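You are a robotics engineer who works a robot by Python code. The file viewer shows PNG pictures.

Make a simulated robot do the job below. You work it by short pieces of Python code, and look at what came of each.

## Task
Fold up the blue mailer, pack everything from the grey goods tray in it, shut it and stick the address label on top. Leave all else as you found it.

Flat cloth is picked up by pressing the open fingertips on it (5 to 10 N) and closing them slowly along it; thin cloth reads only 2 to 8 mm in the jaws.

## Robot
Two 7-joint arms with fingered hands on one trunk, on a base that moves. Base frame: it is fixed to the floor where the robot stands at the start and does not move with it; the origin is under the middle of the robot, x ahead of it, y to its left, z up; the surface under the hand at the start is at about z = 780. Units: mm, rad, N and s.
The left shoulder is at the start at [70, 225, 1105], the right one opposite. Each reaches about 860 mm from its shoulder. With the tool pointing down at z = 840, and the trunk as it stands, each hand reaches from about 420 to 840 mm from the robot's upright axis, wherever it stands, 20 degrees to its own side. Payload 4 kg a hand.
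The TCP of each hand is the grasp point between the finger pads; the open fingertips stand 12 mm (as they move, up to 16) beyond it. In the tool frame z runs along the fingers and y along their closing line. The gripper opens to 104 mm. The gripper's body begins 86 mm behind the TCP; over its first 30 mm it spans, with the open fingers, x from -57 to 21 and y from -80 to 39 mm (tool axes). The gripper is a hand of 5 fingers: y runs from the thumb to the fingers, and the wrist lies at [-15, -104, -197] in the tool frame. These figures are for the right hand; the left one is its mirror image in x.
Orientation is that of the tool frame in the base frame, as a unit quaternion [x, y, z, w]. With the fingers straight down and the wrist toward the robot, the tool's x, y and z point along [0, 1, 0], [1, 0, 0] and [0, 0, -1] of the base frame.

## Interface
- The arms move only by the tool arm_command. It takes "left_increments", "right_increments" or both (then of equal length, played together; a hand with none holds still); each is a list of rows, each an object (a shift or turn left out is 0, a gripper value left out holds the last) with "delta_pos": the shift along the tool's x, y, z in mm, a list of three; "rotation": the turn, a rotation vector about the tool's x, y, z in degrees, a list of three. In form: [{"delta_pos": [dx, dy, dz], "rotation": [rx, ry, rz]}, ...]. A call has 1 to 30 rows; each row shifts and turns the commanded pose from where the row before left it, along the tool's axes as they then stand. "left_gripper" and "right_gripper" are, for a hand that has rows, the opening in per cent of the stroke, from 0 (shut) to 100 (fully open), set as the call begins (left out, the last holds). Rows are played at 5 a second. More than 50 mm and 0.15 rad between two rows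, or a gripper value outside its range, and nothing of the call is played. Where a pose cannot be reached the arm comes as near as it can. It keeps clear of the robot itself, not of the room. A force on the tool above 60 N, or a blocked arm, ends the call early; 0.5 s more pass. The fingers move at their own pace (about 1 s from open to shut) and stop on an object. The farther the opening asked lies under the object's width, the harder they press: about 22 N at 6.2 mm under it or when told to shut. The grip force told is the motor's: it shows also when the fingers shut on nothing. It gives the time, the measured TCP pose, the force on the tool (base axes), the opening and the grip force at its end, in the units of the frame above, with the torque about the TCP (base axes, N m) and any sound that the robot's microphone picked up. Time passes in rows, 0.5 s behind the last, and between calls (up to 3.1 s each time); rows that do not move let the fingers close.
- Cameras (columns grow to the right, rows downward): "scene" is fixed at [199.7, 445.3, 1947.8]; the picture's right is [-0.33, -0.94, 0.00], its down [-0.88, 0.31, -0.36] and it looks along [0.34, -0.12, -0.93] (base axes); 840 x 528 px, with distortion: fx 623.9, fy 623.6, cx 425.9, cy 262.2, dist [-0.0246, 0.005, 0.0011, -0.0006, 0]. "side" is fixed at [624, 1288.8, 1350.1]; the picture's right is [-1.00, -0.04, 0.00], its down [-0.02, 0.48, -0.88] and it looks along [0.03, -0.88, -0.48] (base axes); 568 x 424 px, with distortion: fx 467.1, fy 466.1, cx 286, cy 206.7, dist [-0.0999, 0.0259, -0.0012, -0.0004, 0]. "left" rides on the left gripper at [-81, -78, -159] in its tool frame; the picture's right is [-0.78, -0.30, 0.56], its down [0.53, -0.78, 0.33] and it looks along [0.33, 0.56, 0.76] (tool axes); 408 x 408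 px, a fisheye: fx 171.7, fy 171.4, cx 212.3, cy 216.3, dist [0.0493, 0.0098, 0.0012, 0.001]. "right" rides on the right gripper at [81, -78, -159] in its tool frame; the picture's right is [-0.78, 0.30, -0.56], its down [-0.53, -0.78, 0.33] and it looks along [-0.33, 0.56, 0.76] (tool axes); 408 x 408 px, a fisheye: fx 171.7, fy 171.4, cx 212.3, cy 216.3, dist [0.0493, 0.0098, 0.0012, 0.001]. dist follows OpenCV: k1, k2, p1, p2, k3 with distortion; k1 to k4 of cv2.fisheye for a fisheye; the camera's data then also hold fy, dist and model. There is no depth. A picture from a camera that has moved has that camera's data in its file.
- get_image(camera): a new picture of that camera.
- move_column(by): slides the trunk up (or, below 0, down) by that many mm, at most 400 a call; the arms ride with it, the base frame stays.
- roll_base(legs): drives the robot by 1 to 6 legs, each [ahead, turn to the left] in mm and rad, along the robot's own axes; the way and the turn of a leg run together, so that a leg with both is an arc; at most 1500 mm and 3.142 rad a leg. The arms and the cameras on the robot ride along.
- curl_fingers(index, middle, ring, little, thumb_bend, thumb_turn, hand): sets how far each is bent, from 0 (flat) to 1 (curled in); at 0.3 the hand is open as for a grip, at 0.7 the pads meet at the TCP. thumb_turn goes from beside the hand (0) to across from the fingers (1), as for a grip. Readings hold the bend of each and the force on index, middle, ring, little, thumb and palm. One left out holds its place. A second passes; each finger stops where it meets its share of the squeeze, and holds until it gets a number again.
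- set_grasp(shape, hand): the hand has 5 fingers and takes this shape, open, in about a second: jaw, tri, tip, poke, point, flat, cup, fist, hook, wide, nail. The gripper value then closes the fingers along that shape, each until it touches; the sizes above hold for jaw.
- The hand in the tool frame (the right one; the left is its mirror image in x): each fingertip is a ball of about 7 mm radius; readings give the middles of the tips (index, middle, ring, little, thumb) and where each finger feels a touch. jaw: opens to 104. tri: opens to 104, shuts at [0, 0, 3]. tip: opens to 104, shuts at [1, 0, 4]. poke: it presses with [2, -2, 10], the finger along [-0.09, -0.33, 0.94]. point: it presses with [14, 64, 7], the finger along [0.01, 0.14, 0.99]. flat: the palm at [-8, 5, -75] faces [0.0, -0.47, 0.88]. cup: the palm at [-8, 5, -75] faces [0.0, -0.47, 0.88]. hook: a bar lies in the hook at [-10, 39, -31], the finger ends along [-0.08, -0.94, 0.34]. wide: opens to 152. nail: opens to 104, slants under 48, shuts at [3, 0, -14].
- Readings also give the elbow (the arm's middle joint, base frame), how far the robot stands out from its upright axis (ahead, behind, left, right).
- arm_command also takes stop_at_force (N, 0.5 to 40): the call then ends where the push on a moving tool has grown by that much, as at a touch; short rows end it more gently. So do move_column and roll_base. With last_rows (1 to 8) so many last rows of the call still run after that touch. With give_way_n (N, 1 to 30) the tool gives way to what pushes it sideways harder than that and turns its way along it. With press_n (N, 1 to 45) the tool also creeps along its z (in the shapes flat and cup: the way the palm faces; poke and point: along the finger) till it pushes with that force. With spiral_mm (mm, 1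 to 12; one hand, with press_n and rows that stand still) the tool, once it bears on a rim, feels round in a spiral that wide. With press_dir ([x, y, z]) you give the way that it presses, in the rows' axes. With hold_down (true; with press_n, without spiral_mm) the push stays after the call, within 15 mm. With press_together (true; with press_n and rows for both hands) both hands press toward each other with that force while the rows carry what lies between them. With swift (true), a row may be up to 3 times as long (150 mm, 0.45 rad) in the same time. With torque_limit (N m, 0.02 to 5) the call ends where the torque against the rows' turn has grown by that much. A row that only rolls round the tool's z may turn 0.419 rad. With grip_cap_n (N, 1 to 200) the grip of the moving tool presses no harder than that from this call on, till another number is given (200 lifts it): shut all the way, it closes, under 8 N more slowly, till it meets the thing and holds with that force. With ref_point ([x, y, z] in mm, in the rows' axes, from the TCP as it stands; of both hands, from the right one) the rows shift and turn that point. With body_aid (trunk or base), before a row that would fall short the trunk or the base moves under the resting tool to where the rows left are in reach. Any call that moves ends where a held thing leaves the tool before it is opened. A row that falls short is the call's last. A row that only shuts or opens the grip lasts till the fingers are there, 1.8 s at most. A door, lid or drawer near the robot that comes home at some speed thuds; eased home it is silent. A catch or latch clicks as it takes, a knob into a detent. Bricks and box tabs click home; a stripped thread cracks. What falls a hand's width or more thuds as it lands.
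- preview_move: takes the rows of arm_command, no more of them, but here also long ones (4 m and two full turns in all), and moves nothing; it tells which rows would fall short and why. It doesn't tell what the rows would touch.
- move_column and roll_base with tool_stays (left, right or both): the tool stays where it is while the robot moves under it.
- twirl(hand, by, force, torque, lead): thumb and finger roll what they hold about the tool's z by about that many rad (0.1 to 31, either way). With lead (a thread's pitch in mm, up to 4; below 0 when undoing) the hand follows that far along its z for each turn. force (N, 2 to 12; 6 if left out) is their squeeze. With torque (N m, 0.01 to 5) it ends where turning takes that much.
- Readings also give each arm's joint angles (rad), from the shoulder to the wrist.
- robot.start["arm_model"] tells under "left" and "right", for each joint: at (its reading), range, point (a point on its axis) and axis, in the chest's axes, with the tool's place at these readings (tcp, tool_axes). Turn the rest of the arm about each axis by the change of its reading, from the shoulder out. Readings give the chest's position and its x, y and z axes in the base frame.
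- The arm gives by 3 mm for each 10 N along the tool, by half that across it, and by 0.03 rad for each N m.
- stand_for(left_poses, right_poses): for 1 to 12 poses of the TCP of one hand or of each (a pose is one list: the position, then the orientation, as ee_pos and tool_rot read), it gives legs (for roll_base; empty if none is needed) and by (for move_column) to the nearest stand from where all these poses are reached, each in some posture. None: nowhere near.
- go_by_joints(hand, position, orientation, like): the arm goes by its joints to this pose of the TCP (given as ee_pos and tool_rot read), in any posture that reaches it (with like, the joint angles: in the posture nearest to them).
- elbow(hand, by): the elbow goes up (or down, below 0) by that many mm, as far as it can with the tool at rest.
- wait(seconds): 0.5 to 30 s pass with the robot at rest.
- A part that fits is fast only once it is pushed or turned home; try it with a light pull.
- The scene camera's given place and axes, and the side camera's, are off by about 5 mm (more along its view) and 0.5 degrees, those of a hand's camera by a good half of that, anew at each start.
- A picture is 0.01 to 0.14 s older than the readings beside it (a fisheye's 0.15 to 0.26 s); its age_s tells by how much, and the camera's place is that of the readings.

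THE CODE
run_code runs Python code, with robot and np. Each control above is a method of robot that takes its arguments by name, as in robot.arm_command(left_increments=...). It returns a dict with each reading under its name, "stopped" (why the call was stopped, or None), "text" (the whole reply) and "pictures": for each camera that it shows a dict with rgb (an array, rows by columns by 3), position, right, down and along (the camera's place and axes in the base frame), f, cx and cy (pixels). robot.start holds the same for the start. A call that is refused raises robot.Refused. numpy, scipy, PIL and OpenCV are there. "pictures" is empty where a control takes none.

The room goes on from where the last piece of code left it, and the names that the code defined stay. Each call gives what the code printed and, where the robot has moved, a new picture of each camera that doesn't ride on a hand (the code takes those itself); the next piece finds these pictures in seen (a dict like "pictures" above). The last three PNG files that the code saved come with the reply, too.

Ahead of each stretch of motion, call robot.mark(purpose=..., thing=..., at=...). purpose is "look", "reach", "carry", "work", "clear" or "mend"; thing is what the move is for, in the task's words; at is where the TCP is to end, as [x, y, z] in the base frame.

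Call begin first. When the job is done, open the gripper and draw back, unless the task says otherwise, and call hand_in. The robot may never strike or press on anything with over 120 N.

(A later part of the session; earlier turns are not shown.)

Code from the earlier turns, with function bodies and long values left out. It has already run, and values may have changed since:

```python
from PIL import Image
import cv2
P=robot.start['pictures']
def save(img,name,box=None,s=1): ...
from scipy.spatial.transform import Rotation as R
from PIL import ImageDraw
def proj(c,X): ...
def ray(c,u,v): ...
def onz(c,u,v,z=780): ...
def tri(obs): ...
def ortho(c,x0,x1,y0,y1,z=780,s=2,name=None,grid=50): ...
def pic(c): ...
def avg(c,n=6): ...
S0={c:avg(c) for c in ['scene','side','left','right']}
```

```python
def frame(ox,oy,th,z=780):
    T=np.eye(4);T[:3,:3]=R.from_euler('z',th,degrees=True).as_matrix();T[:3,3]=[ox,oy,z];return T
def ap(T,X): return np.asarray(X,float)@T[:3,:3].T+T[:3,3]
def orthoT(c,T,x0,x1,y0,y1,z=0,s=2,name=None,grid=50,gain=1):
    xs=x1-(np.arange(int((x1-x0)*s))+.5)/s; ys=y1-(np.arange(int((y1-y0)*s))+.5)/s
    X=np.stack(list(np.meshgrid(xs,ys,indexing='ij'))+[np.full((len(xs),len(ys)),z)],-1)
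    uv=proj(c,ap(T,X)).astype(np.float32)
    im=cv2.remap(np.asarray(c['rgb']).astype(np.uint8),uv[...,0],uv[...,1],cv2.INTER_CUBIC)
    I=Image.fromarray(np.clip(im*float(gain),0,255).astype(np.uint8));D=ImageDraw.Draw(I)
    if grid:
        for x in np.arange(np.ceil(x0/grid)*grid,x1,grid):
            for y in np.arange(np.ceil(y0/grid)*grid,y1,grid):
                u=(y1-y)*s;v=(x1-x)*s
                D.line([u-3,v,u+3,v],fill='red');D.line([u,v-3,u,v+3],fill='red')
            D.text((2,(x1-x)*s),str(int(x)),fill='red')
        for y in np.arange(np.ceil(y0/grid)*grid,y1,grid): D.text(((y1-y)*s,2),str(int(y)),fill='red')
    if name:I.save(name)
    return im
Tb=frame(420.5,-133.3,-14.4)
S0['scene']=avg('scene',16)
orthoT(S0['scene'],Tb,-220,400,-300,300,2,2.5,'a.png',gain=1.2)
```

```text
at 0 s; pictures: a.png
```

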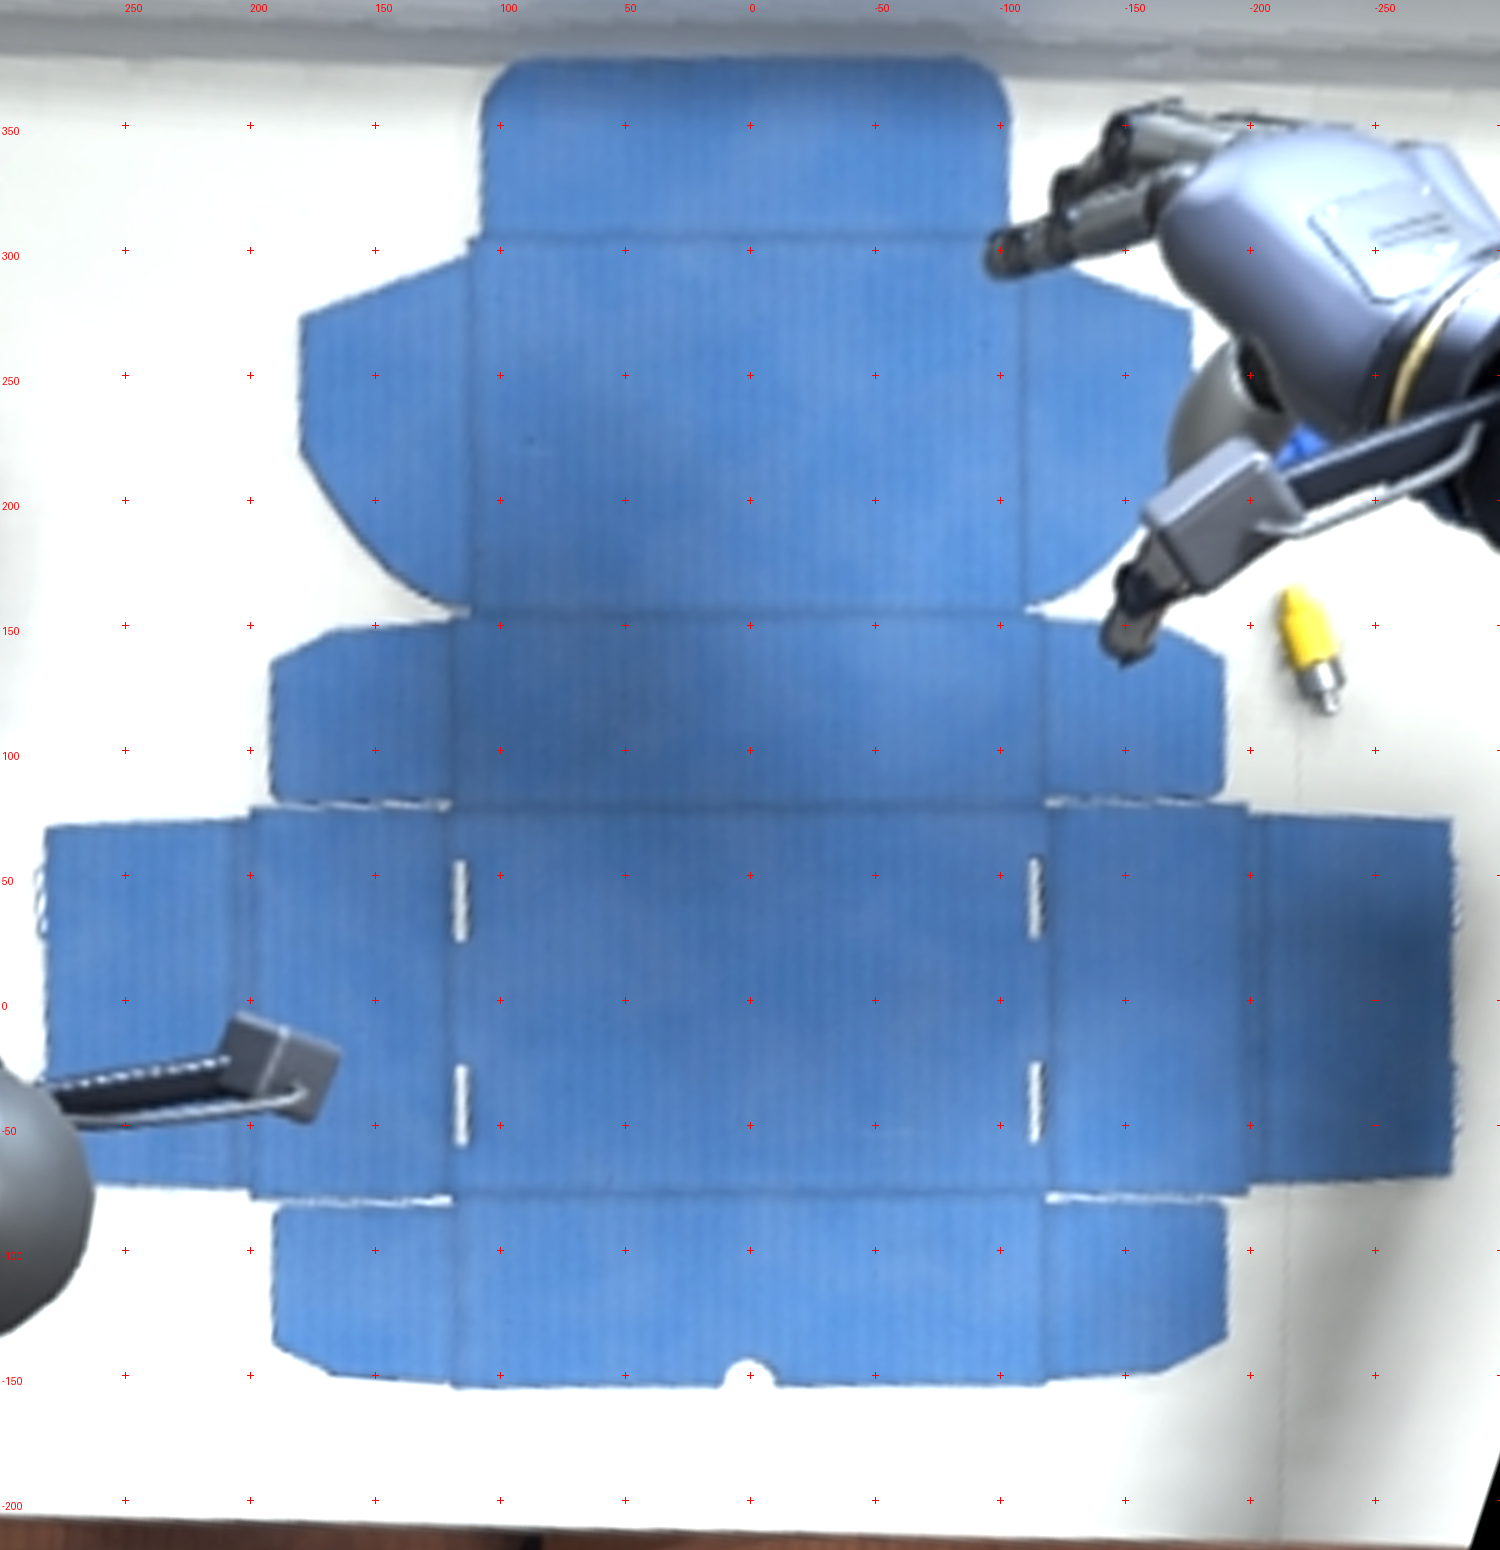

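```python
def mont(items,name,cols=2):
    ims=[]
    for img,box,s in items:
        im=Image.fromarray(np.asarray(img).astype(np.uint8)).crop(box);ims.append(im.resize((int(im.width*s),int(im.height*s)),Image.BICUBIC))
    w=max(i.width for i in ims);h=max(i.height for i in ims);rows=-(-len(ims)//cols)
    M=Image.new('RGB',(w*cols,h*rows))
    for k,i in enumerate(ims):M.paste(i,((k%cols)*w,(k//cols)*h))
    M.save(name)
def gam(a,g=0.6): return (255*(np.asarray(a)/255.)**g).astype(np.uint8)
mont([(gam(S0['left']['rgb']),(195,265,255,325),10),(gam(S0['left']['rgb']),(160,175,220,235),10),(gam(S0['scene']['rgb']),(670,115,790,235),5),(gam(S0['side']['rgb']),(340,75,420,155),7.5)],'a.png')
```

```text
at 0 s; pictures: a.png
```

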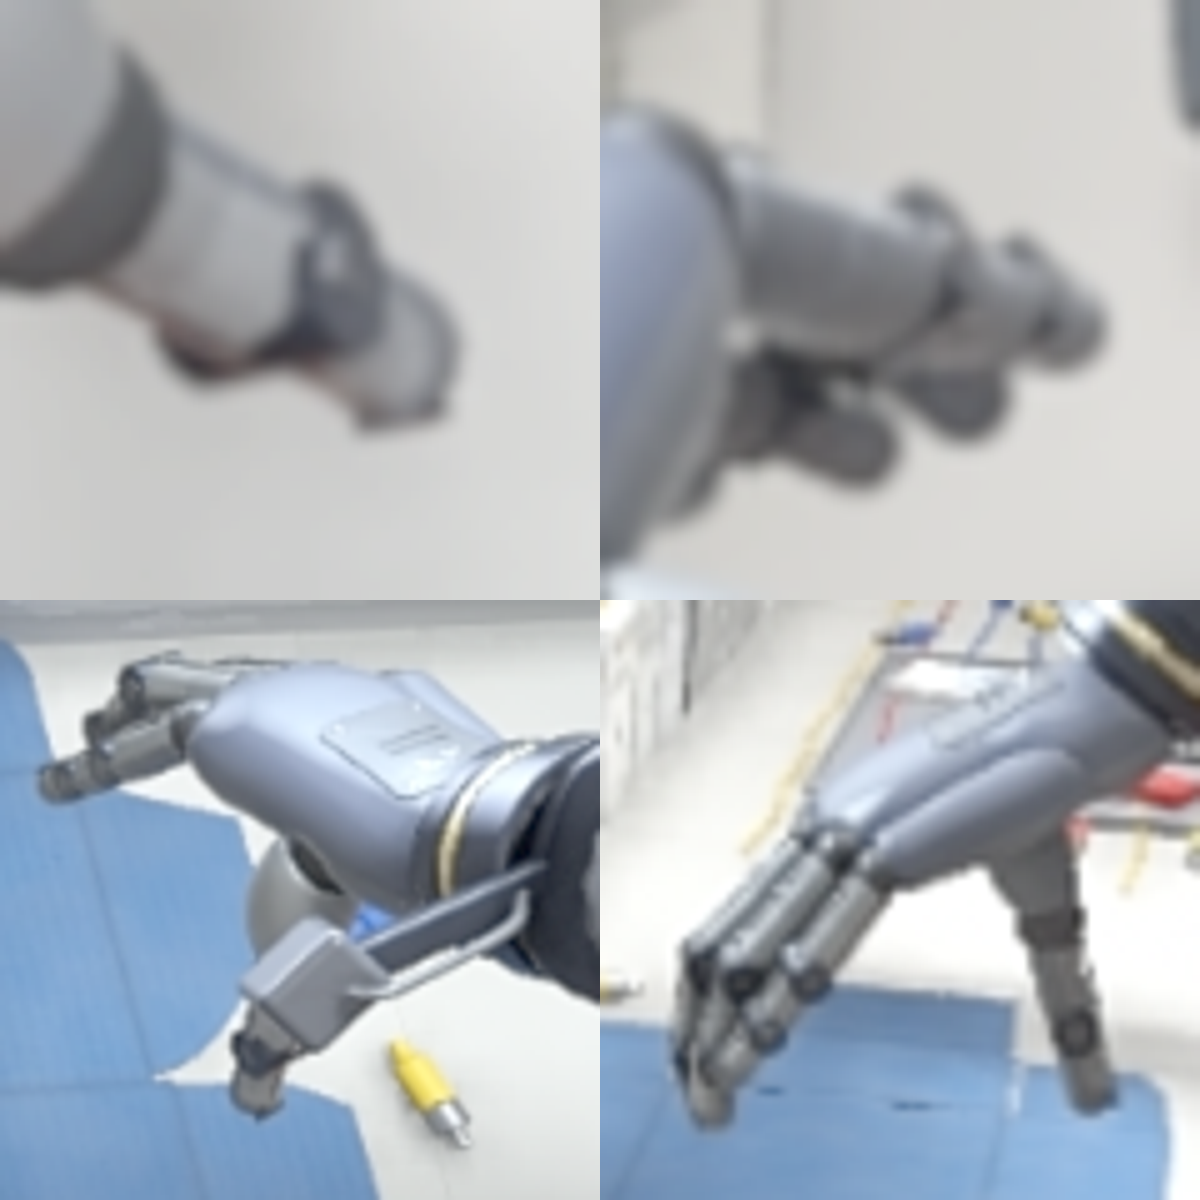

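```python
def onplane(c,u,v,p0,n):
    d=ray(c,u,v);n=np.asarray(n,float);return c['position']+d*((np.asarray(p0)-c['position'])@n)/(d@n)
def pose(r,h):
    T=np.eye(4);T[:3,:3]=R.from_quat(r[h+'_tool_rot']).as_matrix();T[:3,3]=r[h+'_ee_pos'];return T
inv=np.linalg.inv
TL=pose(robot.start,'left')
for n,(u,v,y) in dict(ttip=(1092,1095,265),tip=(1075,1032,265),tmcp=(1052,925,262),tb=(1030,850,260),mpip=(700,965,276),rpip=(740,980,293),lpip=(812,982,308),ldip=(765,1032,308),ltip=(730,1062,307),lmcp=(868,862,308),rmcp=(835,850,293),mmcp=(812,835,276),mdip=(685,1050,276),mtip=(700,1100,276),ring=(1165,665,280),back=(950,695,280)).items():
    X=onplane(S0['side'],340+(u-600)/7.5-.5,75+(v-600)/7.5-.5,[0,y,0],[0,1,0]);print(n,ap(inv(TL),X).round())
# sill
save(S0['scene']['rgb'],'a.png',(270,0,520,270),5)
print(tri([(S0['scene'],299,104),(S0['left'],340/2.5,376/2.5)]))
print(tri([(S0['scene'],297,79),(S0['left'],327/2.5,362/2.5)]))
```

```text
ttip [  0. -59.   7.]
tip [  0. -52. -14.]
tmcp [ -3. -42. -47.]
tb [ -5. -33. -69.]
mpip [ 11.  66. -37.]
rpip [ 28.  56. -38.]
lpip [ 43.  36. -43.]
ldip [ 43.  49. -27.]
ltip [ 42.  58. -17.]
lmcp [ 43.  23. -79.]
rmcp [ 28.  31. -78.]
mmcp [ 11.  35. -77.]
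mdip [ 11.  69. -10.]
mtip [11. 63.  6.]
ring [  15.  -62. -131.]
back [  15.   -1. -121.]
(array([941.77829274, 448.13732487, 946.25630656]), [array([-2.4,  3.6]), array([ 0.5, -2.2])])
(array([970.69197896, 445.03740737, 972.06186783]), [array([-5.4,  7.9]), array([ 1. , -4.8])])
at 0 s; pictures: a.png
```

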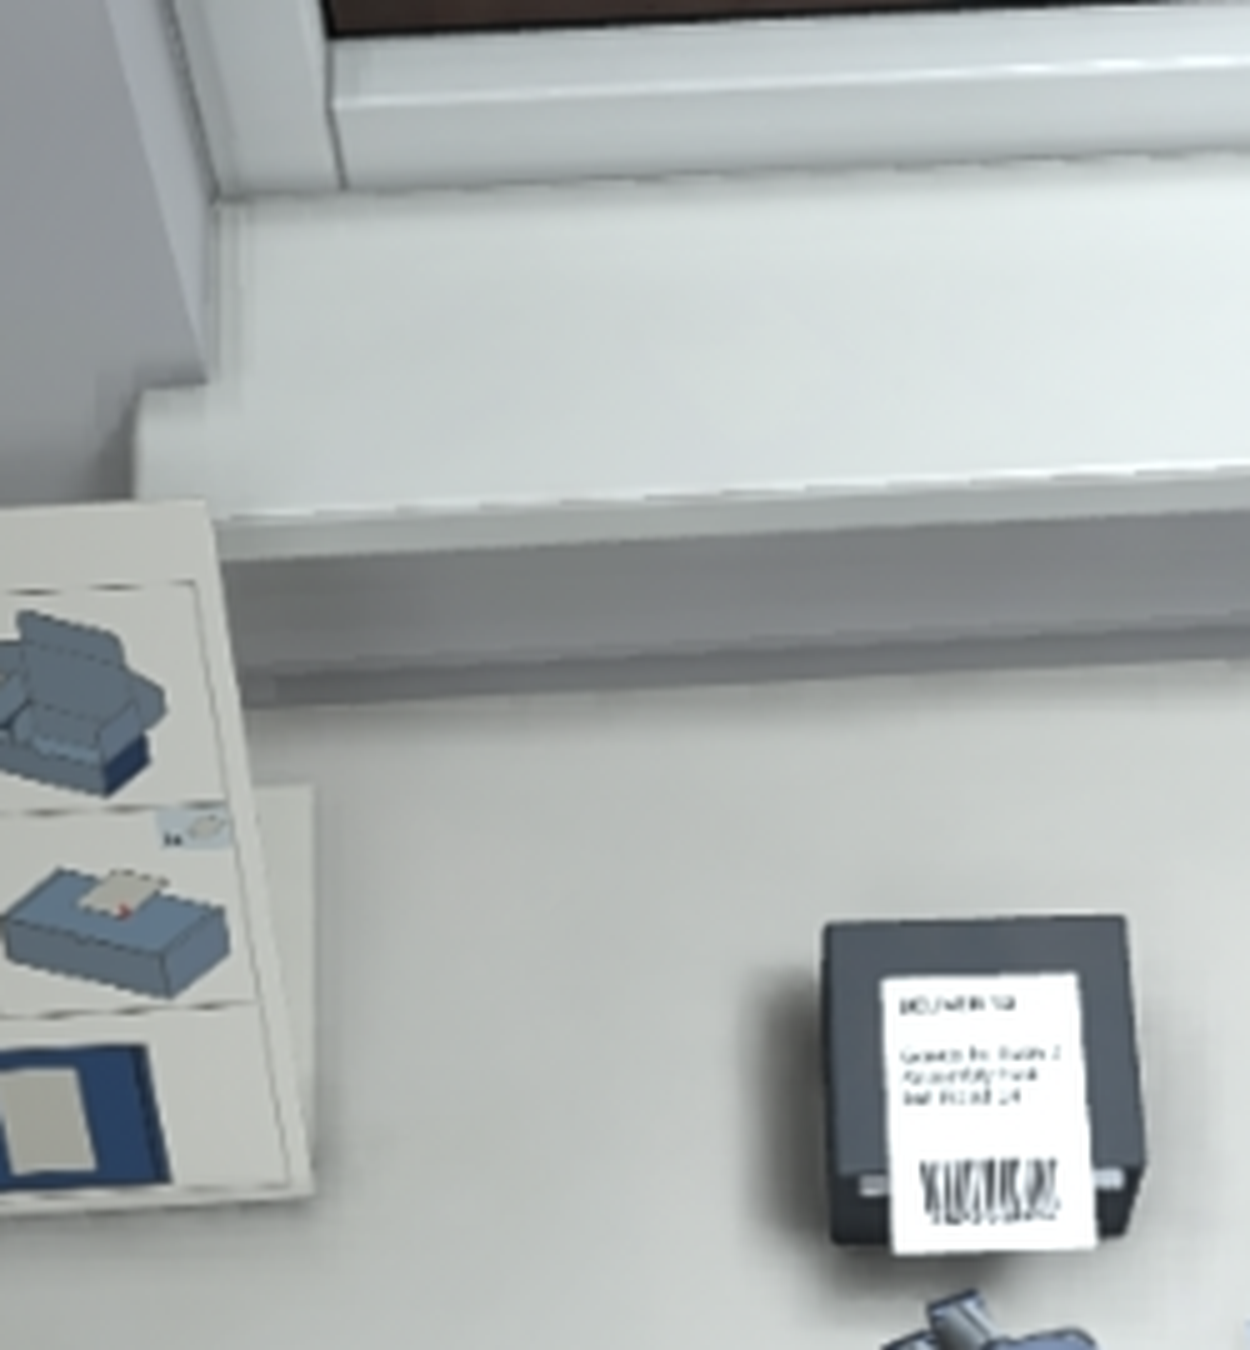

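```python
def planeof(c,p,q):
    n=np.cross(ray(c,*p),ray(c,*q));return c['position'],n/np.linalg.norm(n)
p0,n=planeof(S0['scene'],(270+220/5,520/5),(270+1250/5,470/5))
for u,v in [(230+490/6,20+232/6),(230,20+590/6)]:
    print('sill top edge',ap(inv(Tb),onplane(S0['side'],u,v,p0,n)).round())
# label corners
lab_sc=[(270+882/5-.5,979/5-.5),(270+1078/5-.5,974/5-.5),(270+1097/5-.5,1248/5-.5),(270+892/5-.5,1253/5-.5)]
lab_sd=[(230+240/6-.5,20+945/6-.5),(230+300/6-.5,20+873/6-.5),(230+548/6-.5,20+910/6-.5),(230+500/6-.5,20+983/6-.5)]
lab_l=[(553/2.5-.5,391/2.5-.5),(624/2.5-.5,361/2.5-.5),(651/2.5-.5,459/2.5-.5),(565/2.5-.5,490/2.5-.5)]
for a,b,c in zip(lab_sc,lab_sd,lab_l):
    X,e=tri([(S0['scene'],*a),(S0['side'],*b),(S0['left'],*c)]);print(X.round(),ap(inv(Tb),X).round(),e)

AM=robot.start['arm_model']
def rotm(a,t):
    K=np.array([[0,-a[2],a[1]],[a[2],0,-a[0]],[-a[1],a[0],0]]);return np.eye(3)+np.sin(t)*K+(1-np.cos(t))*K@K
ARM={}
for h in AM:
    m=AM[h];ax=np.array(m['axis']);ax/=np.linalg.norm(ax,axis=1)[:,None]
    T0=np.eye(4);T0[:3,:3]=R.from_matrix(np.array(m['tool_axes']).T).as_matrix();T0[:3,3]=m['tcp']
    ARM[h]=dict(q0=np.array(m['at']),ax=ax,pt=np.array(m['point']),T0=T0,rng=np.array(m['range']))
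def fk(h,q):
    a=ARM[h];Rm=np.eye(3);t=np.zeros(3);pts=[];axs=[]
    for i in range(7):
        pts.append(Rm@a['pt'][i]+t);axs.append(Rm@a['ax'][i])
        Ri=rotm(a['ax'][i],q[i]-a['q0'][i]);t=t+Rm@(a['pt'][i]-Ri@a['pt'][i]);Rm=Rm@Ri
    T=np.eye(4);T[:3,:3]=Rm;T[:3,3]=t
    return T@a['T0'],np.array(pts),np.array(axs)
def ik(h,T,q,it=60,cen=0.0):
    a=ARM[h];q=np.array(q,float);lo,hi=a['rng'].T;mid=(lo+hi)/2;half=(hi-lo)/2
    for k in range(it):
        Tc,p,ax=fk(h,q)
        e=np.r_[(T[:3,3]-Tc[:3,3])/300,R.from_matrix(T[:3,:3]@Tc[:3,:3].T).as_rotvec()]
        J=np.vstack([np.cross(ax,Tc[:3,3]-p).T/300,ax.T])
        g=-((q-mid)/half)**7*0.15*cen
        free=np.ones(7,bool)
        for _ in range(3):
            Jf=J*free;Jp=Jf.T@inv(Jf@Jf.T+1e-4*np.eye(6))
            dq=Jp@e+(np.eye(7)-Jp@Jf)@(g*free)
            bad=((q>=hi-1e-6)&(dq>0))|((q<=lo+1e-6)&(dq<0))
            if not (bad&free).any():break
            free&=~bad
        dq*=min(1,0.3/max(np.abs(dq).max(),1e-9));q=np.clip(q+dq*free,lo,hi)
        if np.abs(dq).max()<1e-4:break
    Tc,p,ax=fk(h,q)
    return q,np.linalg.norm(T[:3,3]-Tc[:3,3])+300*R.from_matrix(T[:3,:3]@Tc[:3,:3].T).magnitude(),p
def chest(r):
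    T=np.eye(4);T[:3,:3]=np.array(r['chest axes']).T;T[:3,3]=r['chest position'];return T
for h in ARM:
    T,p,ax=fk(h,robot.start[h+'_joint angles']);print(h,np.linalg.norm(np.diff(p,axis=0),axis=1).round(),np.linalg.norm(p[3]-p[1]),np.linalg.norm(p[5]-p[3]),ap(inv(T),p[5]))
```

```text
sill top edge [ 341. -672.  154.]
sill top edge [368. 222. 148.]
[709. 225. 855.] [190. 419.  75.] [array([0.8, 2.9]), array([-2.3, -1.3]), array([-0. ,  0.4])]
[686. 151. 854.] [186. 342.  74.] [array([1.1, 2.9]), array([-1.7, -0.5]), array([-0.6, -0.3])]
[576. 185. 852.] [ 71. 347.  72.] [array([1.3, 2.9]), array([-1.3, -0. ]), array([-1.2, -1.1])]
[599. 261. 854.] [ 75. 426.  74.] [array([0.9, 3.2]), array([-1.7, -0.3]), array([-0.7, -0.8])]
left [ 70.  99. 232. 101. 211.  55.] 330.6486205868623 310.612718605798 [  14.94062821 -104.43644864 -197.17762814]
right [ 70.  99. 232. 101. 211.  55.] 330.6076517159897 310.6258534786412 [ -15.02200901 -104.39263283 -197.24932801]
at 0 s; pictures: none, as the robot has not moved
```

```python
R0=np.array([[0,1,0],[1,0,0],[0,0,-1.]])
def ori(yaw=0,pitch=0,roll=0):
    # yaw about z; pitch>0 tips the tool z ahead (fingers rise, wrist sinks); roll about the level ahead axis (>0: top leans right)
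    return (R.from_euler('z',yaw,degrees=True)*R.from_euler('x',roll,degrees=True)*R.from_euler('y',-pitch,degrees=True)).as_matrix()@R0
def mir(h,p):
    p=np.array(p,float)
    if h=='left':p[...,0]*=-1
    return p
def P(h,pt,yaw=0,pitch=0,roll=0,ref=(0,0,0)):
    T=np.eye(4);T[:3,:3]=ori(yaw,pitch,roll);T[:3,3]=np.array(pt,float)-T[:3,:3]@mir(h,ref);return T
def best(h,Tc,n=10):
    rs=np.random.RandomState(0);a=ARM[h];lo,hi=a['rng'].T;out=[]
    for k in range(n):
        q=a['q0'] if k==0 else np.array([.7,.6,-.3,1.6,0,-1,0])+rs.randn(7)*[.4,.3,.5,.3,1.2,.8,1.2]
        q,e,p=ik(h,Tc,np.clip(q,lo,hi),80,1)
        if e<2: out.append((np.minimum(q-lo,hi-q).min(),q,p))
    return sorted(out,key=lambda t:-t[0])
TH=(0,-8,3);FI=(-2,59,3)
keys={'hold':P('right',(-50,0,10),35,0,0,FI),'hold0':P('right',(30,0,10),35,0,0,FI),
'wing':P('left',(200,175,10),-45,30,0,TH),'wing2':P('left',(240,180,10),-75,30,0,TH),'lid90':P('left',(85,80,170),-90,60,0,(-11,106,-19)),
'front':P('right',(-165,-50,5),25,30,0,TH),'side':P('right',(-30,-290,10),80,30,0,TH),'roll':P('right',(-17,-117,30),90,0),
'rollhi':P('right',(-17,-117,150),90,20,0,TH),'ear':P('right',(92,-180,45),45,0,0,(2,-2,3)),'lidtop':P('right',(100,-40,300),20,0,0,FI)}
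for d in (440,500,560):
  for zc in (1105,1205,1305):
    C=np.eye(4);C[:3,3]=[-d,0,zc-780];row=[]
    for k,T in keys.items():
        h='left' if k in('wing','wing2','lid90') else 'right'
        o=best(h,inv(C)@T,4)
        row.append(f"{k}:{o[0][0]:.2f}" if o else f"{k}:--")
    print(d,zc,' '.join(row))
```

```text
440 1105 hold:0.06 hold0:0.29 wing:1.02 wing2:0.57 lid90:0.48 front:-- side:0.63 roll:0.52 rollhi:0.48 ear:0.64 lidtop:0.53
440 1205 hold:0.27 hold0:0.47 wing:0.94 wing2:-- lid90:0.39 front:0.25 side:0.72 roll:0.67 rollhi:0.56 ear:0.77 lidtop:0.40
440 1305 hold:0.55 hold0:0.73 wing:0.70 wing2:-- lid90:-- front:0.62 side:0.65 roll:0.91 rollhi:0.72 ear:0.99 lidtop:0.37
500 1105 hold:0.23 hold0:0.49 wing:0.88 wing2:-- lid90:0.41 front:0.00 side:0.66 roll:0.76 rollhi:0.72 ear:0.89 lidtop:0.60
500 1205 hold:0.41 hold0:0.65 wing:0.77 wing2:-- lid90:0.26 front:0.31 side:0.65 roll:0.90 rollhi:0.79 ear:1.02 lidtop:0.62
500 1305 hold:0.68 hold0:0.90 wing:-- wing2:-- lid90:-- front:0.66 side:0.59 roll:1.02 rollhi:0.93 ear:1.06 lidtop:0.59
560 1105 hold:0.42 hold0:0.71 wing:0.72 wing2:-- lid90:0.20 front:0.11 side:0.58 roll:0.75 rollhi:0.66 ear:0.94 lidtop:0.61
560 1205 hold:0.59 hold0:0.87 wing:-- wing2:-- lid90:-- front:0.39 side:0.57 roll:0.87 rollhi:0.75 ear:1.00 lidtop:0.66
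560 1305 hold:0.85 hold0:0.82 wing:-- wing2:-- lid90:-- front:0.74 side:0.19 roll:0.87 rollhi:0.82 ear:0.87 lidtop:0.73
at 0 s; pictures: none, as the robot has not moved
```

```python
from scipy.optimize import least_squares
from scipy.ndimage import map_coordinates,gaussian_filter
PAN={}
def addp(n,par,hp,ax,poly): PAN[n]=dict(par=par,hp=np.array([hp[0],hp[1],1.4]),ax=np.array(ax,float),poly=np.array([[x,y,1.4] for x,y in poly]))
addp('base',None,(0,0),(0,0,1),[(-77.5,-121),(-77.5,121),(77.5,121),(77.5,-121)])
addp('F','base',(-77.5,0),(0,1,0),[(-77.5,-118),(-154.5,-118),(-154.5,118),(-77.5,118)])
addp('B','base',(77.5,0),(0,-1,0),[(77.5,-118),(155,-118),(155,118),(77.5,118)])
addp('lid','B',(155,0),(0,-1,0),[(155,-110.5),(305,-110.5),(305,110.5),(155,110.5)])
addp('tuck','lid',(305,0),(0,-1,0),[(305,-106),(356,-105),(370,-98),(377,-85),(377,85),(370,98),(356,105),(305,106)])
for s,n in((1,'L'),(-1,'R')):
    addp('eF'+n,'F',(0,118*s),(s,0,0),[(-81,118*s),(-82,191*s),(-136,191*s),(-149,167*s),(-152.5,118*s)])
    addp('eB'+n,'B',(0,118*s),(s,0,0),[(81,118*s),(82,191*s),(136,191*s),(149,167*s),(152.5,118*s)])
    addp('w'+n,'lid',(0,110.5*s),(s,0,0),[(157,110.5*s),(159,122*s),(172,145*s),(192,162*s),(220,178*s),(274,178*s),(298,110.5*s)])
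    addp('o'+n,'base',(0,121*s),(s,0,0),[(-78,121*s),(-78,199*s),(78,199*s),(78,121*s)])
    addp('s'+n,'o'+n,(0,199*s),(s,0,0),[(-73.5,199*s),(-73.5,207*s),(73.5,207*s),(73.5,199*s)])
    addp('i'+n,'s'+n,(0,207*s),(s,0,0),[(-73.5,207*s),(-71,281*s),(71,281*s),(73.5,207*s)])
def panelT(A):
    Ts={}
    for n,p in PAN.items():
        T=np.eye(4);Rm=rotm(p['ax'],np.radians(A.get(n,0)));T[:3,:3]=Rm;T[:3,3]=p['hp']-Rm@p['hp']
        Ts[n]=T if p['par'] is None else Ts[p['par']]@T
    return Ts
def polys(A): return {n:ap(T,PAN[n]['poly']) for n,T in panelT(A).items()}
def overlay(c,T,A,box=None,s=4,extra=(),only=None,g=1.0):
    im=Image.fromarray(gam(c['rgb'],g))
    if box is None: box=(0,0,im.width,im.height)
    im=im.crop(box);im=im.resize((int(im.width*s),int(im.height*s)),Image.BICUBIC);D=ImageDraw.Draw(im)
    f=lambda X:(proj(c,X)+.5-box[:2])*s
    if A is not None:
      for n,pl in polys(A).items():
        if only and n not in only: continue
        for a,b in zip(pl,np.roll(pl,-1,0)):
            uv=f(ap(T,np.linspace(a,b,10)))
            if np.abs(uv).max()<1e4:D.line([tuple(x) for x in uv],fill=(255,255,0),width=1)
    for X in extra:
        u,v=f(np.array(X,float));D.ellipse([u-3,v-3,u+3,v+3],outline='red')
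    return im
def blue(c):
    a=np.asarray(c['rgb']).astype(float);return a
# outline segments (flat frame) for edge fitting, outward normal by the side of the table
def outline():
    seg=[((-154.5,-110),(-154.5,-15),(-1,0)),((-154.5,15),(-154.5,110),(-1,0))]
    for s in(1,-1):
        seg+=[((-88,191*s),(-130,191*s),(0,s)),((88,191*s),(130,191*s),(0,s)),((-18,281*s),(18,281*s),(0,s)),((-73.3,212*s),(-71.2,275*s),(-1,0)),((73.3,212*s),(71.2,275*s),(1,0)),((225,178*s),(270,178*s),(0,s)),((312,106*s),(350,105*s),(0,s))]
    return seg
def edgepts(c,T,w=16):
    g=gaussian_filter(np.asarray(c['rgb']).astype(float),(0.3,0.3,0));out=[]
    for a,b,n in outline():
        for t in np.linspace(0,1,6):
            p=np.r_[np.array(a)*(1-t)+np.array(b)*t,1.4];ts=np.linspace(-w,w,65)
            uv=proj(c,ap(T,p+ts[:,None]*np.r_[n,0]))
            if uv.min()<2 or uv[:,0].max()>g.shape[1]-3 or uv[:,1].max()>g.shape[0]-3:continue
            v=np.array([map_coordinates(g[...,k],[uv[:,1],uv[:,0]],order=1) for k in range(3)]).T
            i0=v[:6].mean(0);i1=v[-6:].mean(0)
            if not(i0[2]-i0[0]>35 and i1[0]>120 and abs(i1[2]-i1[0])<25):continue
            k=np.argmax(np.diff(v[:,0]));lo=max(k-12,0);hi=min(k+13,64);fr=np.clip((v[lo:hi+1,0]-v[lo,0])/(v[hi,0]-v[lo,0]),0,1)
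            te=ts[hi]-np.trapezoid(fr,ts[lo:hi+1]) if hasattr(np,'trapezoid') else ts[hi]-np.trapz(fr,ts[lo:hi+1])
            out.append((p,np.r_[n,0.],proj(c,ap(T,p+te*np.r_[n,0]))))
    return out
def fitflat(c,x0,z=780):
    x=np.array(x0,float)
    for it in range(2):
        E=edgepts(c,frame(*x[:3],z),16 if it==0 else 12)
        W=np.array([onz(c,*e[2],z+1.4) for e in E]);Pp=np.array([e[0] for e in E]);N=np.array([e[1] for e in E])
        f=lambda y:((ap(inv(frame(*y[:3],z)),W)-Pp*y[3])*N).sum(1)
        r=least_squares(f,np.r_[x[:3],1],loss='soft_l1');x=r.x
    return x.round(3),len(E),np.std(r.fun).round(2)
for k in S0: print(k,fitflat(S0[k],(416,-132,-14.4)))
```

```text
scene (array([ 420.388, -132.872,  -14.158,    1.003]), 91, np.float64(0.45))
side (array([ 413.406, -118.831,  -14.147,    0.99 ]), 79, np.float64(2.61))
left (array([ 409.215, -133.311,  -14.107,    1.001]), 42, np.float64(0.36))
right (array([ 410.766, -130.76 ,  -14.062,    1.   ]), 88, np.float64(0.46))
at 0 s; pictures: none, as the robot has not moved
```

```python
Tb=frame(410,-132,-14.1)
def adj(c,x):
    c=dict(c);Rm=R.from_rotvec(np.radians(x[3:6])).as_matrix()
    c['position']=c['position']+x[:3]
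    for k in('right','down','along'):c[k]=Rm@c[k]
    return c
CAL={}
E={k:edgepts(S0[k],frame(*fitflat(S0[k],(416,-132,-14.4))[0][:3]),12) for k in('scene','side')}
TR=pose(robot.start,'right')
tipobs={'side':[(ap(TL,robot.start['left_fingertips'][4]),(340+(1088-600)/7.5-.5,75+(1085-600)/7.5-.5)),(ap(TR,robot.start['right_fingertips'][4]),(230+823/6-.5,20+250/6-.5))],
 'scene':[(ap(TR,robot.start['right_fingertips'][4]),(670+256/5-.5,115+(1092-600)/5-.5)),(ap(TR,robot.start['right_fingertips'][0]),(670+60/5-.5,115+(782-600)/5-.5))]}
def res(x):
    cs={'scene':adj(S0['scene'],x[:6]),'side':adj(S0['side'],x[6:12])};r=[x[:12]/np.array([5,5,5,.5,.5,.5]*2)]
    for k,c in cs.items():
        W=np.array([onz(c,*e[2],781.4) for e in E[k]]);Pp=np.array([e[0] for e in E[k]]);N=np.array([e[1] for e in E[k]])
        r.append(((ap(inv(Tb),W)-Pp)*N).sum(1)/(1.5 if k=='scene' else 4))
        for X,uv in tipobs[k]: r.append((proj(c,X)-uv)/0.7)
    for i in range(4):
        X=x[12+3*i:15+3*i]
        r+=[(proj(cs['scene'],X)-lab_sc[i])/.5,(proj(cs['side'],X)-lab_sd[i])/.5,(proj(S0['left'],X)-lab_l[i])/.8]
    return np.concatenate(r)
o=least_squares(res,np.r_[np.zeros(12),709,225,855,686,151,854,576,185,852,599,261,854],loss='soft_l1')
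CAL={'scene':o.x[:6],'side':o.x[6:12]};LAB=o.x[12:].reshape(4,3);print(CAL,LAB.round(1))
def cal(c,name): return adj(c,CAL[name]) if name in CAL else c
def cam(name,n=3): return cal(avg(name,n),name)
for k in CAL:
    c=cal(S0[k],k);print(k,[(proj(c,X)-uv).round(1) for X,uv in tipobs[k]])
overlay(cal(S0['side'],'side'),Tb,{},(230,100,440,220),6,list(LAB)).save('a.png')

from scipy.spatial.transform import Slerp
from scipy.interpolate import PchipInterpolator
last=robot.start
CMD={h:pose(last,h) for h in('left','right')}
def upd(r,sync=()):
    global last
    last=r
    for h in sync: CMD[h]=pose(r,h)
    return r
def dist(A,B): return np.linalg.norm(A[:3,3]-B[:3,3]),R.from_matrix(A[:3,:3].T@B[:3,:3]).magnitude()
def sample(Ts,n=None,step=30,rot=0.11,ease=True,smooth=True):
    d=np.array([max(a/step,b/rot,1e-3) for a,b in(dist(A,B) for A,B in zip(Ts[:-1],Ts[1:]))]);s=np.r_[0,np.cumsum(d)]
    if n is None:n=max(1,int(np.ceil(s[-1]*(1.2 if ease else 1)-1e-6)))
    u=np.arange(1,n+1)/n
    if ease:u=u-0.55*np.sin(2*np.pi*u)/(2*np.pi)
    u=np.clip(u*s[-1],0,s[-1]);pos=np.array([T[:3,3] for T in Ts])
    p=PchipInterpolator(s,pos)(u) if smooth and len(Ts)>2 else np.array([np.interp(u,s,pos[:,k]) for k in range(3)]).T
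    rs=Slerp(s,R.from_matrix([T[:3,:3] for T in Ts]))(u).as_matrix();out=[]
    for a,b in zip(p,rs):
        T=np.eye(4);T[:3,:3]=b;T[:3,3]=a;out.append(T)
    return out
def torows(T0,Ts):
    rows=[]
    for T in Ts:
        D=inv(T0)@T;rows.append({'delta_pos':[float(v) for v in D[:3,3]],'rotation':[float(v) for v in np.degrees(R.from_matrix(D[:3,:3]).as_rotvec())]});T0=T
    return rows
def plan(left=None,right=None,n=None,**kw):
    W={h:[CMD[h]]+[Tb@T for T in w] for h,w in(('left',left),('right',right)) if w is not None}
    if n is None:n=max(len(sample(w,**kw)) for w in W.values())
    while True:
        S={h:sample(w,n,**kw) for h,w in W.items()}
        m=max(max(dist(A,B)[0]/49,dist(A,B)[1]/0.148) for h in S for A,B in zip([CMD[h]]+S[h][:-1],S[h]))
        if m<=1:return S
        n+=1
def show(r=None,hs=('left','right')):
    r=r or last
    if r.get('stopped'):print('STOPPED:',r['stopped'])
    for k in r:
        if 'sound' in k or 'heard' in k or 'micro' in k:print(k,r[k])
    for h in hs:
        T=inv(Tb)@pose(r,h);tips=ap(T,r[h+'_fingertips'])
        print(h,'t',r['time'],'tcp',T[:3,3].round(1),'F',(Tb[:3,:3].T@r[h+'_ft_force']).round(1),'w',r[h+'_width'],'ff',r[h+'_finger forces'],'err',np.round(dist(CMD[h],pose(r,h)),3))
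        print('   idx',tips[0].round(1),'mid',tips[1].round(1),'thumb',tips[4].round(1),'q',np.round(r[h+'_joint angles'],2))
def extra(r):
    std=[k for k in robot.start if k not in('text','pictures','arm_model','stopped')]
    for l in r['text'].split('\n'):
        if not any(l.startswith(k+':') for k in std):print('  |',l[:300])
def play(S,pad=0,**kw):
    n=len(next(iter(S.values())))+pad
    S={h:s+[s[-1]]*pad for h,s in S.items()};k=-(-n//30);cut=np.linspace(0,n,k+1).round().astype(int)
    for i,j in zip(cut[:-1],cut[1:]):
        a={h+'_increments':torows(CMD[h],s[i:j]) for h,s in S.items()}
        r=upd(robot.arm_command(**a,**kw));extra(r)
        for h in S:CMD[h]=S[h][j-1]
        if r['stopped'] or 'press_n' in kw or 'give_way_n' in kw:
            for h in S:CMD[h]=pose(r,h)
        if r['stopped']:break
    return r
def go(left=None,right=None,n=None,step=30,rot=0.11,ease=True,smooth=True,pad=0,**kw):
    return play(plan(left,right,n,step=step,rot=rot,ease=ease,smooth=smooth),pad,**kw)
def prev(left=None,right=None,**kw):
    S=plan(left,right,**kw);n=len(next(iter(S.values())));idx=np.unique(np.linspace(0,n-1,min(n,30)).round().astype(int))
    r=robot.preview_move(**{h+'_increments':torows(CMD[h],[s[i] for i in idx]) for h,s in S.items()});print(n,'rows:',r['text'][:700]);return S
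def cur(h): return inv(Tb)@CMD[h]
def sh(T,d):
    T=T.copy();T[:3,3]+=d;return T
def mark(p,t,T): robot.mark(purpose=p,thing=t,at=[float(v) for v in (ap(Tb,T[:3,3]) if np.ndim(T)==2 else ap(Tb,T))])
print(ap(Tb,[-550,0,0]),last['robot x, y, heading'])
```

```text
{'scene': array([-4.16248043, -0.46399582, -3.13599485, -0.02542042,  0.2624757 ,
       -0.02136616]), 'side': array([-0.10050611, -3.39564861,  1.29643992, -0.08072943,  0.03580698,
       -0.06467669])} [[701.9 225.2 857.7]
 [679.3 152.1 857.8]
 [570.4 186.1 856.1]
 [593.1 260.1 857.3]]
scene [array([-0.2, -0. ]), array([0.4, 1.3])]
side [array([-0.3,  1.2]), array([-0.3,  1. ])]
[-123.42960841    1.98825648  780.        ] [-1.8, 1.0, -0.002]
at 0 s; pictures: a.png
```

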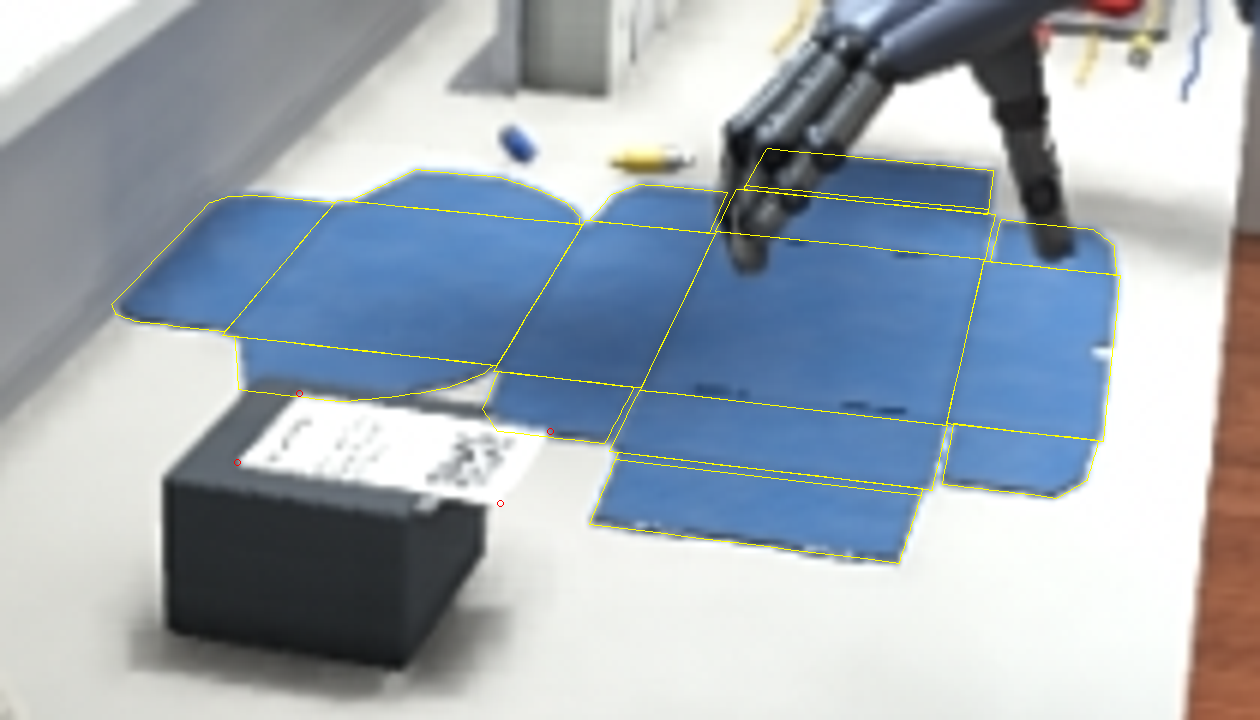

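```python
robot.mark(purpose='reach',thing='blue mailer',at=[float(v) for v in ap(Tb,[30,0,10])])
r=upd(robot.roll_base(legs=[[-122,-0.244]]),('left','right'));extra(r)
r=upd(robot.move_column(by=100),('left','right'));extra(r);show()
print(r['robot x, y, heading'],ap(inv(Tb),r['chest position']))
S1={c:avg(c) for c in['left','right']}
for k in S1:
    try:print(k,fitflat(S1[k],(410,-132,-14.1)))
    except Exception as e:print(e)
mont([(S1[k]['rgb'],(0,0,408,408),2) for k in S1],'a.png')
```

```text
left t 3.4 tcp [-110.6  279.3  295.1] F [-0.8 -0.2  0.1] w 103.7 ff [0.0, 0.0, 0.0, 0.0, 0.1, 0.0] err [0. 0.]
   idx [-52.1 273.3 292.2] mid [-51.5 290.5 291.5] thumb [-168.6  279.3  293.1] q [ 0.71  0.82 -0.22  2.36  0.93 -2.    0.75]
right t 3.4 tcp [ -58.  -108.6  394.5] F [-0.  -0.6  0.2] w 103.8 ff [0.0, 0.1, 0.1, 0.0, 0.0, 0.0] err [0. 0.]
   idx [  -0.4 -102.2  390.9] mid [   1.6 -119.2  390.8] thumb [-117.1 -108.7  392.2] q [ 1.51  0.59 -0.92  2.04  1.12 -1.98  1.16]
[-127.6, 11.2, -0.246] [-553.13976328   11.39000804  425.8       ]
left (array([ 409.526, -130.353,  -14.248,    0.993]), 76, np.float64(0.61))
right (array([ 413.155, -131.333,  -14.115,    0.995]), 96, np.float64(0.62))
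at 3 s; pictures: scene, side, a.png
```

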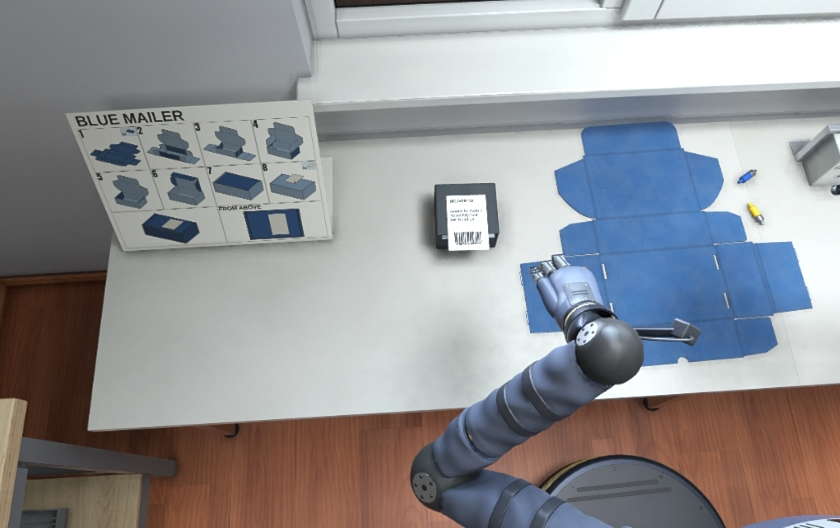

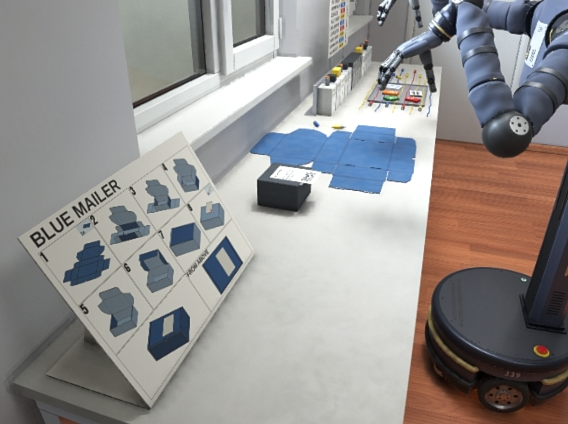

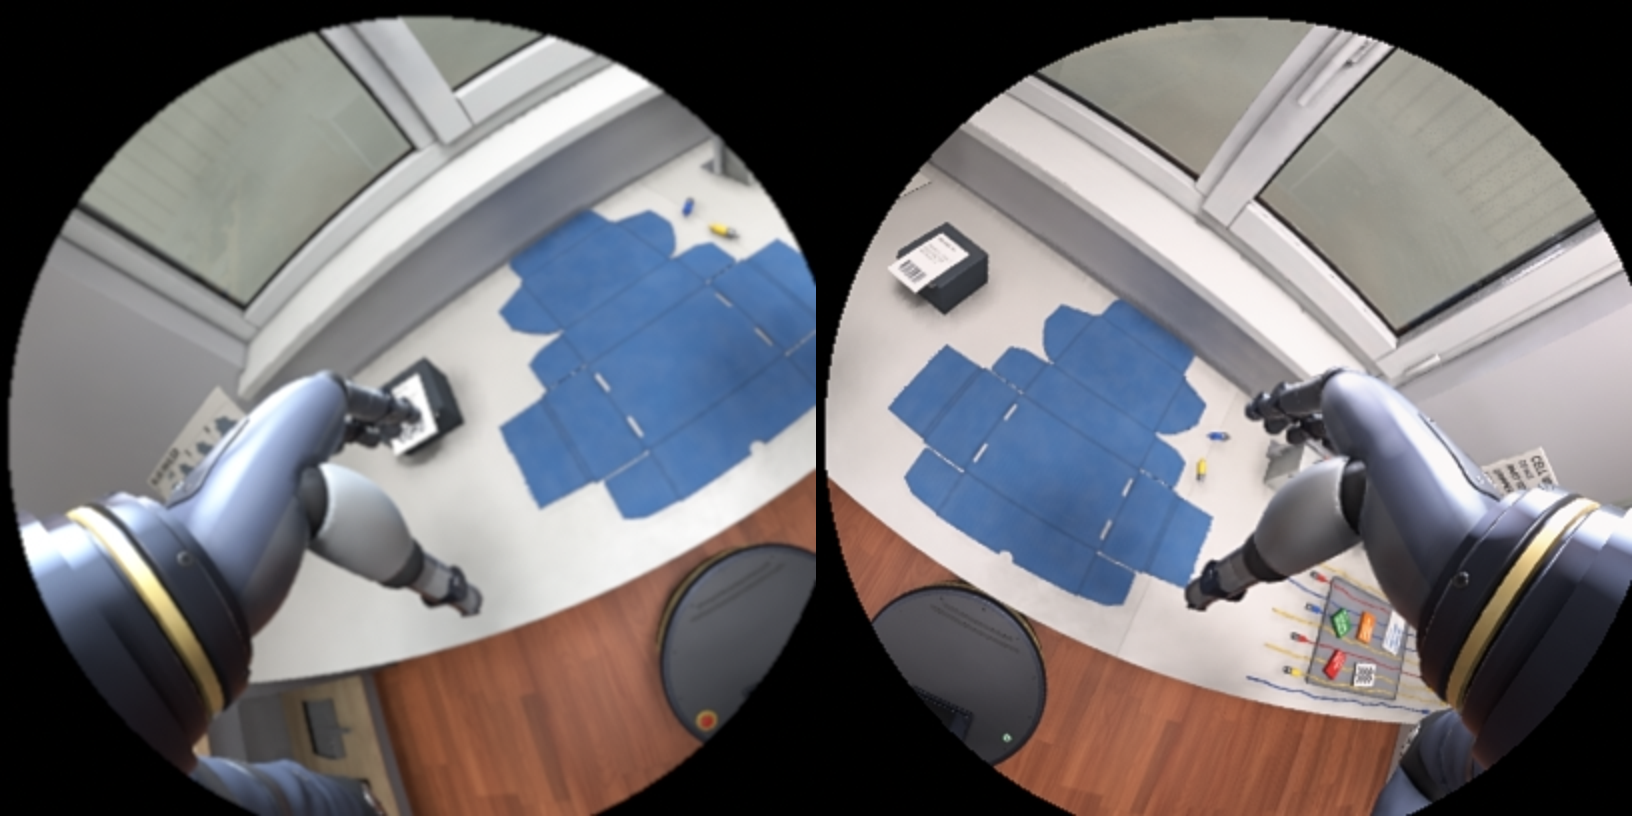

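```python
sd=cam('side',10)
mont([(sd['rgb'],(355,55,445,125),9),(avg('right',10)['rgb'],(215,275,315,365),8)],'a.png')
print(robot.get_image(camera='side')['text'])
```

```text
taken
at 3 s; pictures: a.png
```

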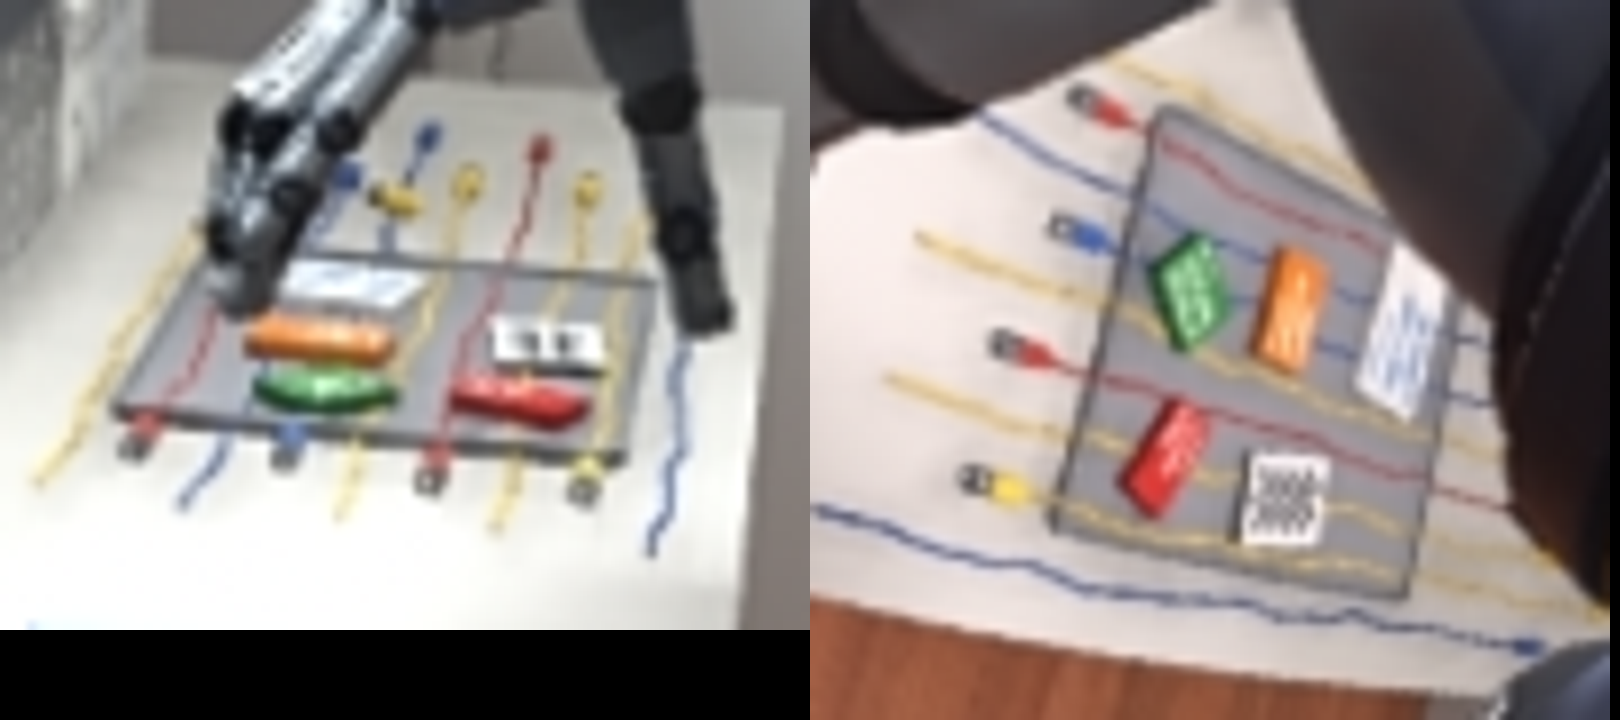

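```python
Tb=frame(410.5,-131.5,-14.15)
Rh=lambda x,y,z:P('right',(x,y,z),35,-10,0,(-2.5,59,3.5))
Lp=P('left',(110,190,95),-45,20,0,(0,-20,-5))
prev(left=[Lp],right=[Rh(-48,0,24)])
mark('reach','blue mailer',Rh(-48,0,10))
r=upd(robot.set_grasp(shape='nail',hand='left'));extra(r);print(r['left_fingertips'],r['left_bend'],r['left_width'])
go(left=[Lp],right=[Rh(-48,0,24)],left_gripper=35,step=36);show();print(last['left_fingertips'],last['left_bend'])
S2={c:avg(c) for c in['left','right']}
mont([(S2[k]['rgb'],(0,0,408,408),2) for k in S2],'a.png')
```

```text
15 rows: every row is in reach
left fingertips at the last pose, as now bent (base frame): [[596.0, -42.0, 895.0], [612.0, -35.0, 894.0], [626.0, -25.0, 898.0], [634.0, -10.0, 915.0], [545.0, 55.0, 856.0]]
right fingertips at the last pose, as now bent (base frame): [[361.0, -112.0, 807.0], [367.0, -128.0, 805.0], [374.0, -144.0, 809.0], [381.0, -157.0, 828.0], [255.0, -159.0, 828.0]]
[[-0.7, 57.8, 3.1], [8.8, -3.6, -43.3], [25.1, -8.0, -49.6], [35.7, -8.8, -55.2], [0.3, -58.0, 2.0]] [0.31, 0.9, 0.92, 0.92, 0.3, 0.97] 103.7
  | left joints allow a turn about the tool's z of: [1.222, -3.142]
  | right joints allow a turn about the tool's z of: [2.269, -3.491]
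left t 7.5 tcp [122.4 174.9  98.4] F [ 0.5 -0.9  0.3] w 36.1 ff [0.0, 0.1, 0.0, 0.1, 0.0, 0.0] err [2.469 0.003]
   idx [134.3 159.7 120.1] mid [115.4 194.7 141.2] thumb [100.6 194.3 103.6] q [ 0.7   0.5  -0.55  1.3   1.23 -0.86 -0.62]
right t 7.5 tcp [-95.5 -29.3  39. ] F [ 0.8 -0.2  0.4] w 103.8 ff [0.1, 0.0, 0.0, 0.0, 0.1, 0.0] err [2.29  0.007]
   idx [-53.    7.8  25.7] mid [-41.7  -5.1  25.2] thumb [-143.7  -62.7   46.8] q [ 1.03  0.58 -1.49  1.91  0.74 -1.17  0.8 ]
[[-2.4, 25.4, -13.8], [9.1, -3.1, -46.7], [25.1, -6.7, -55.2], [36.1, -7.6, -62.2], [-1.7, -25.6, -14.9]] [0.67, 0.93, 0.95, 0.96, 0.47, 1.0]
at 8 s; pictures: scene, side, a.png
```

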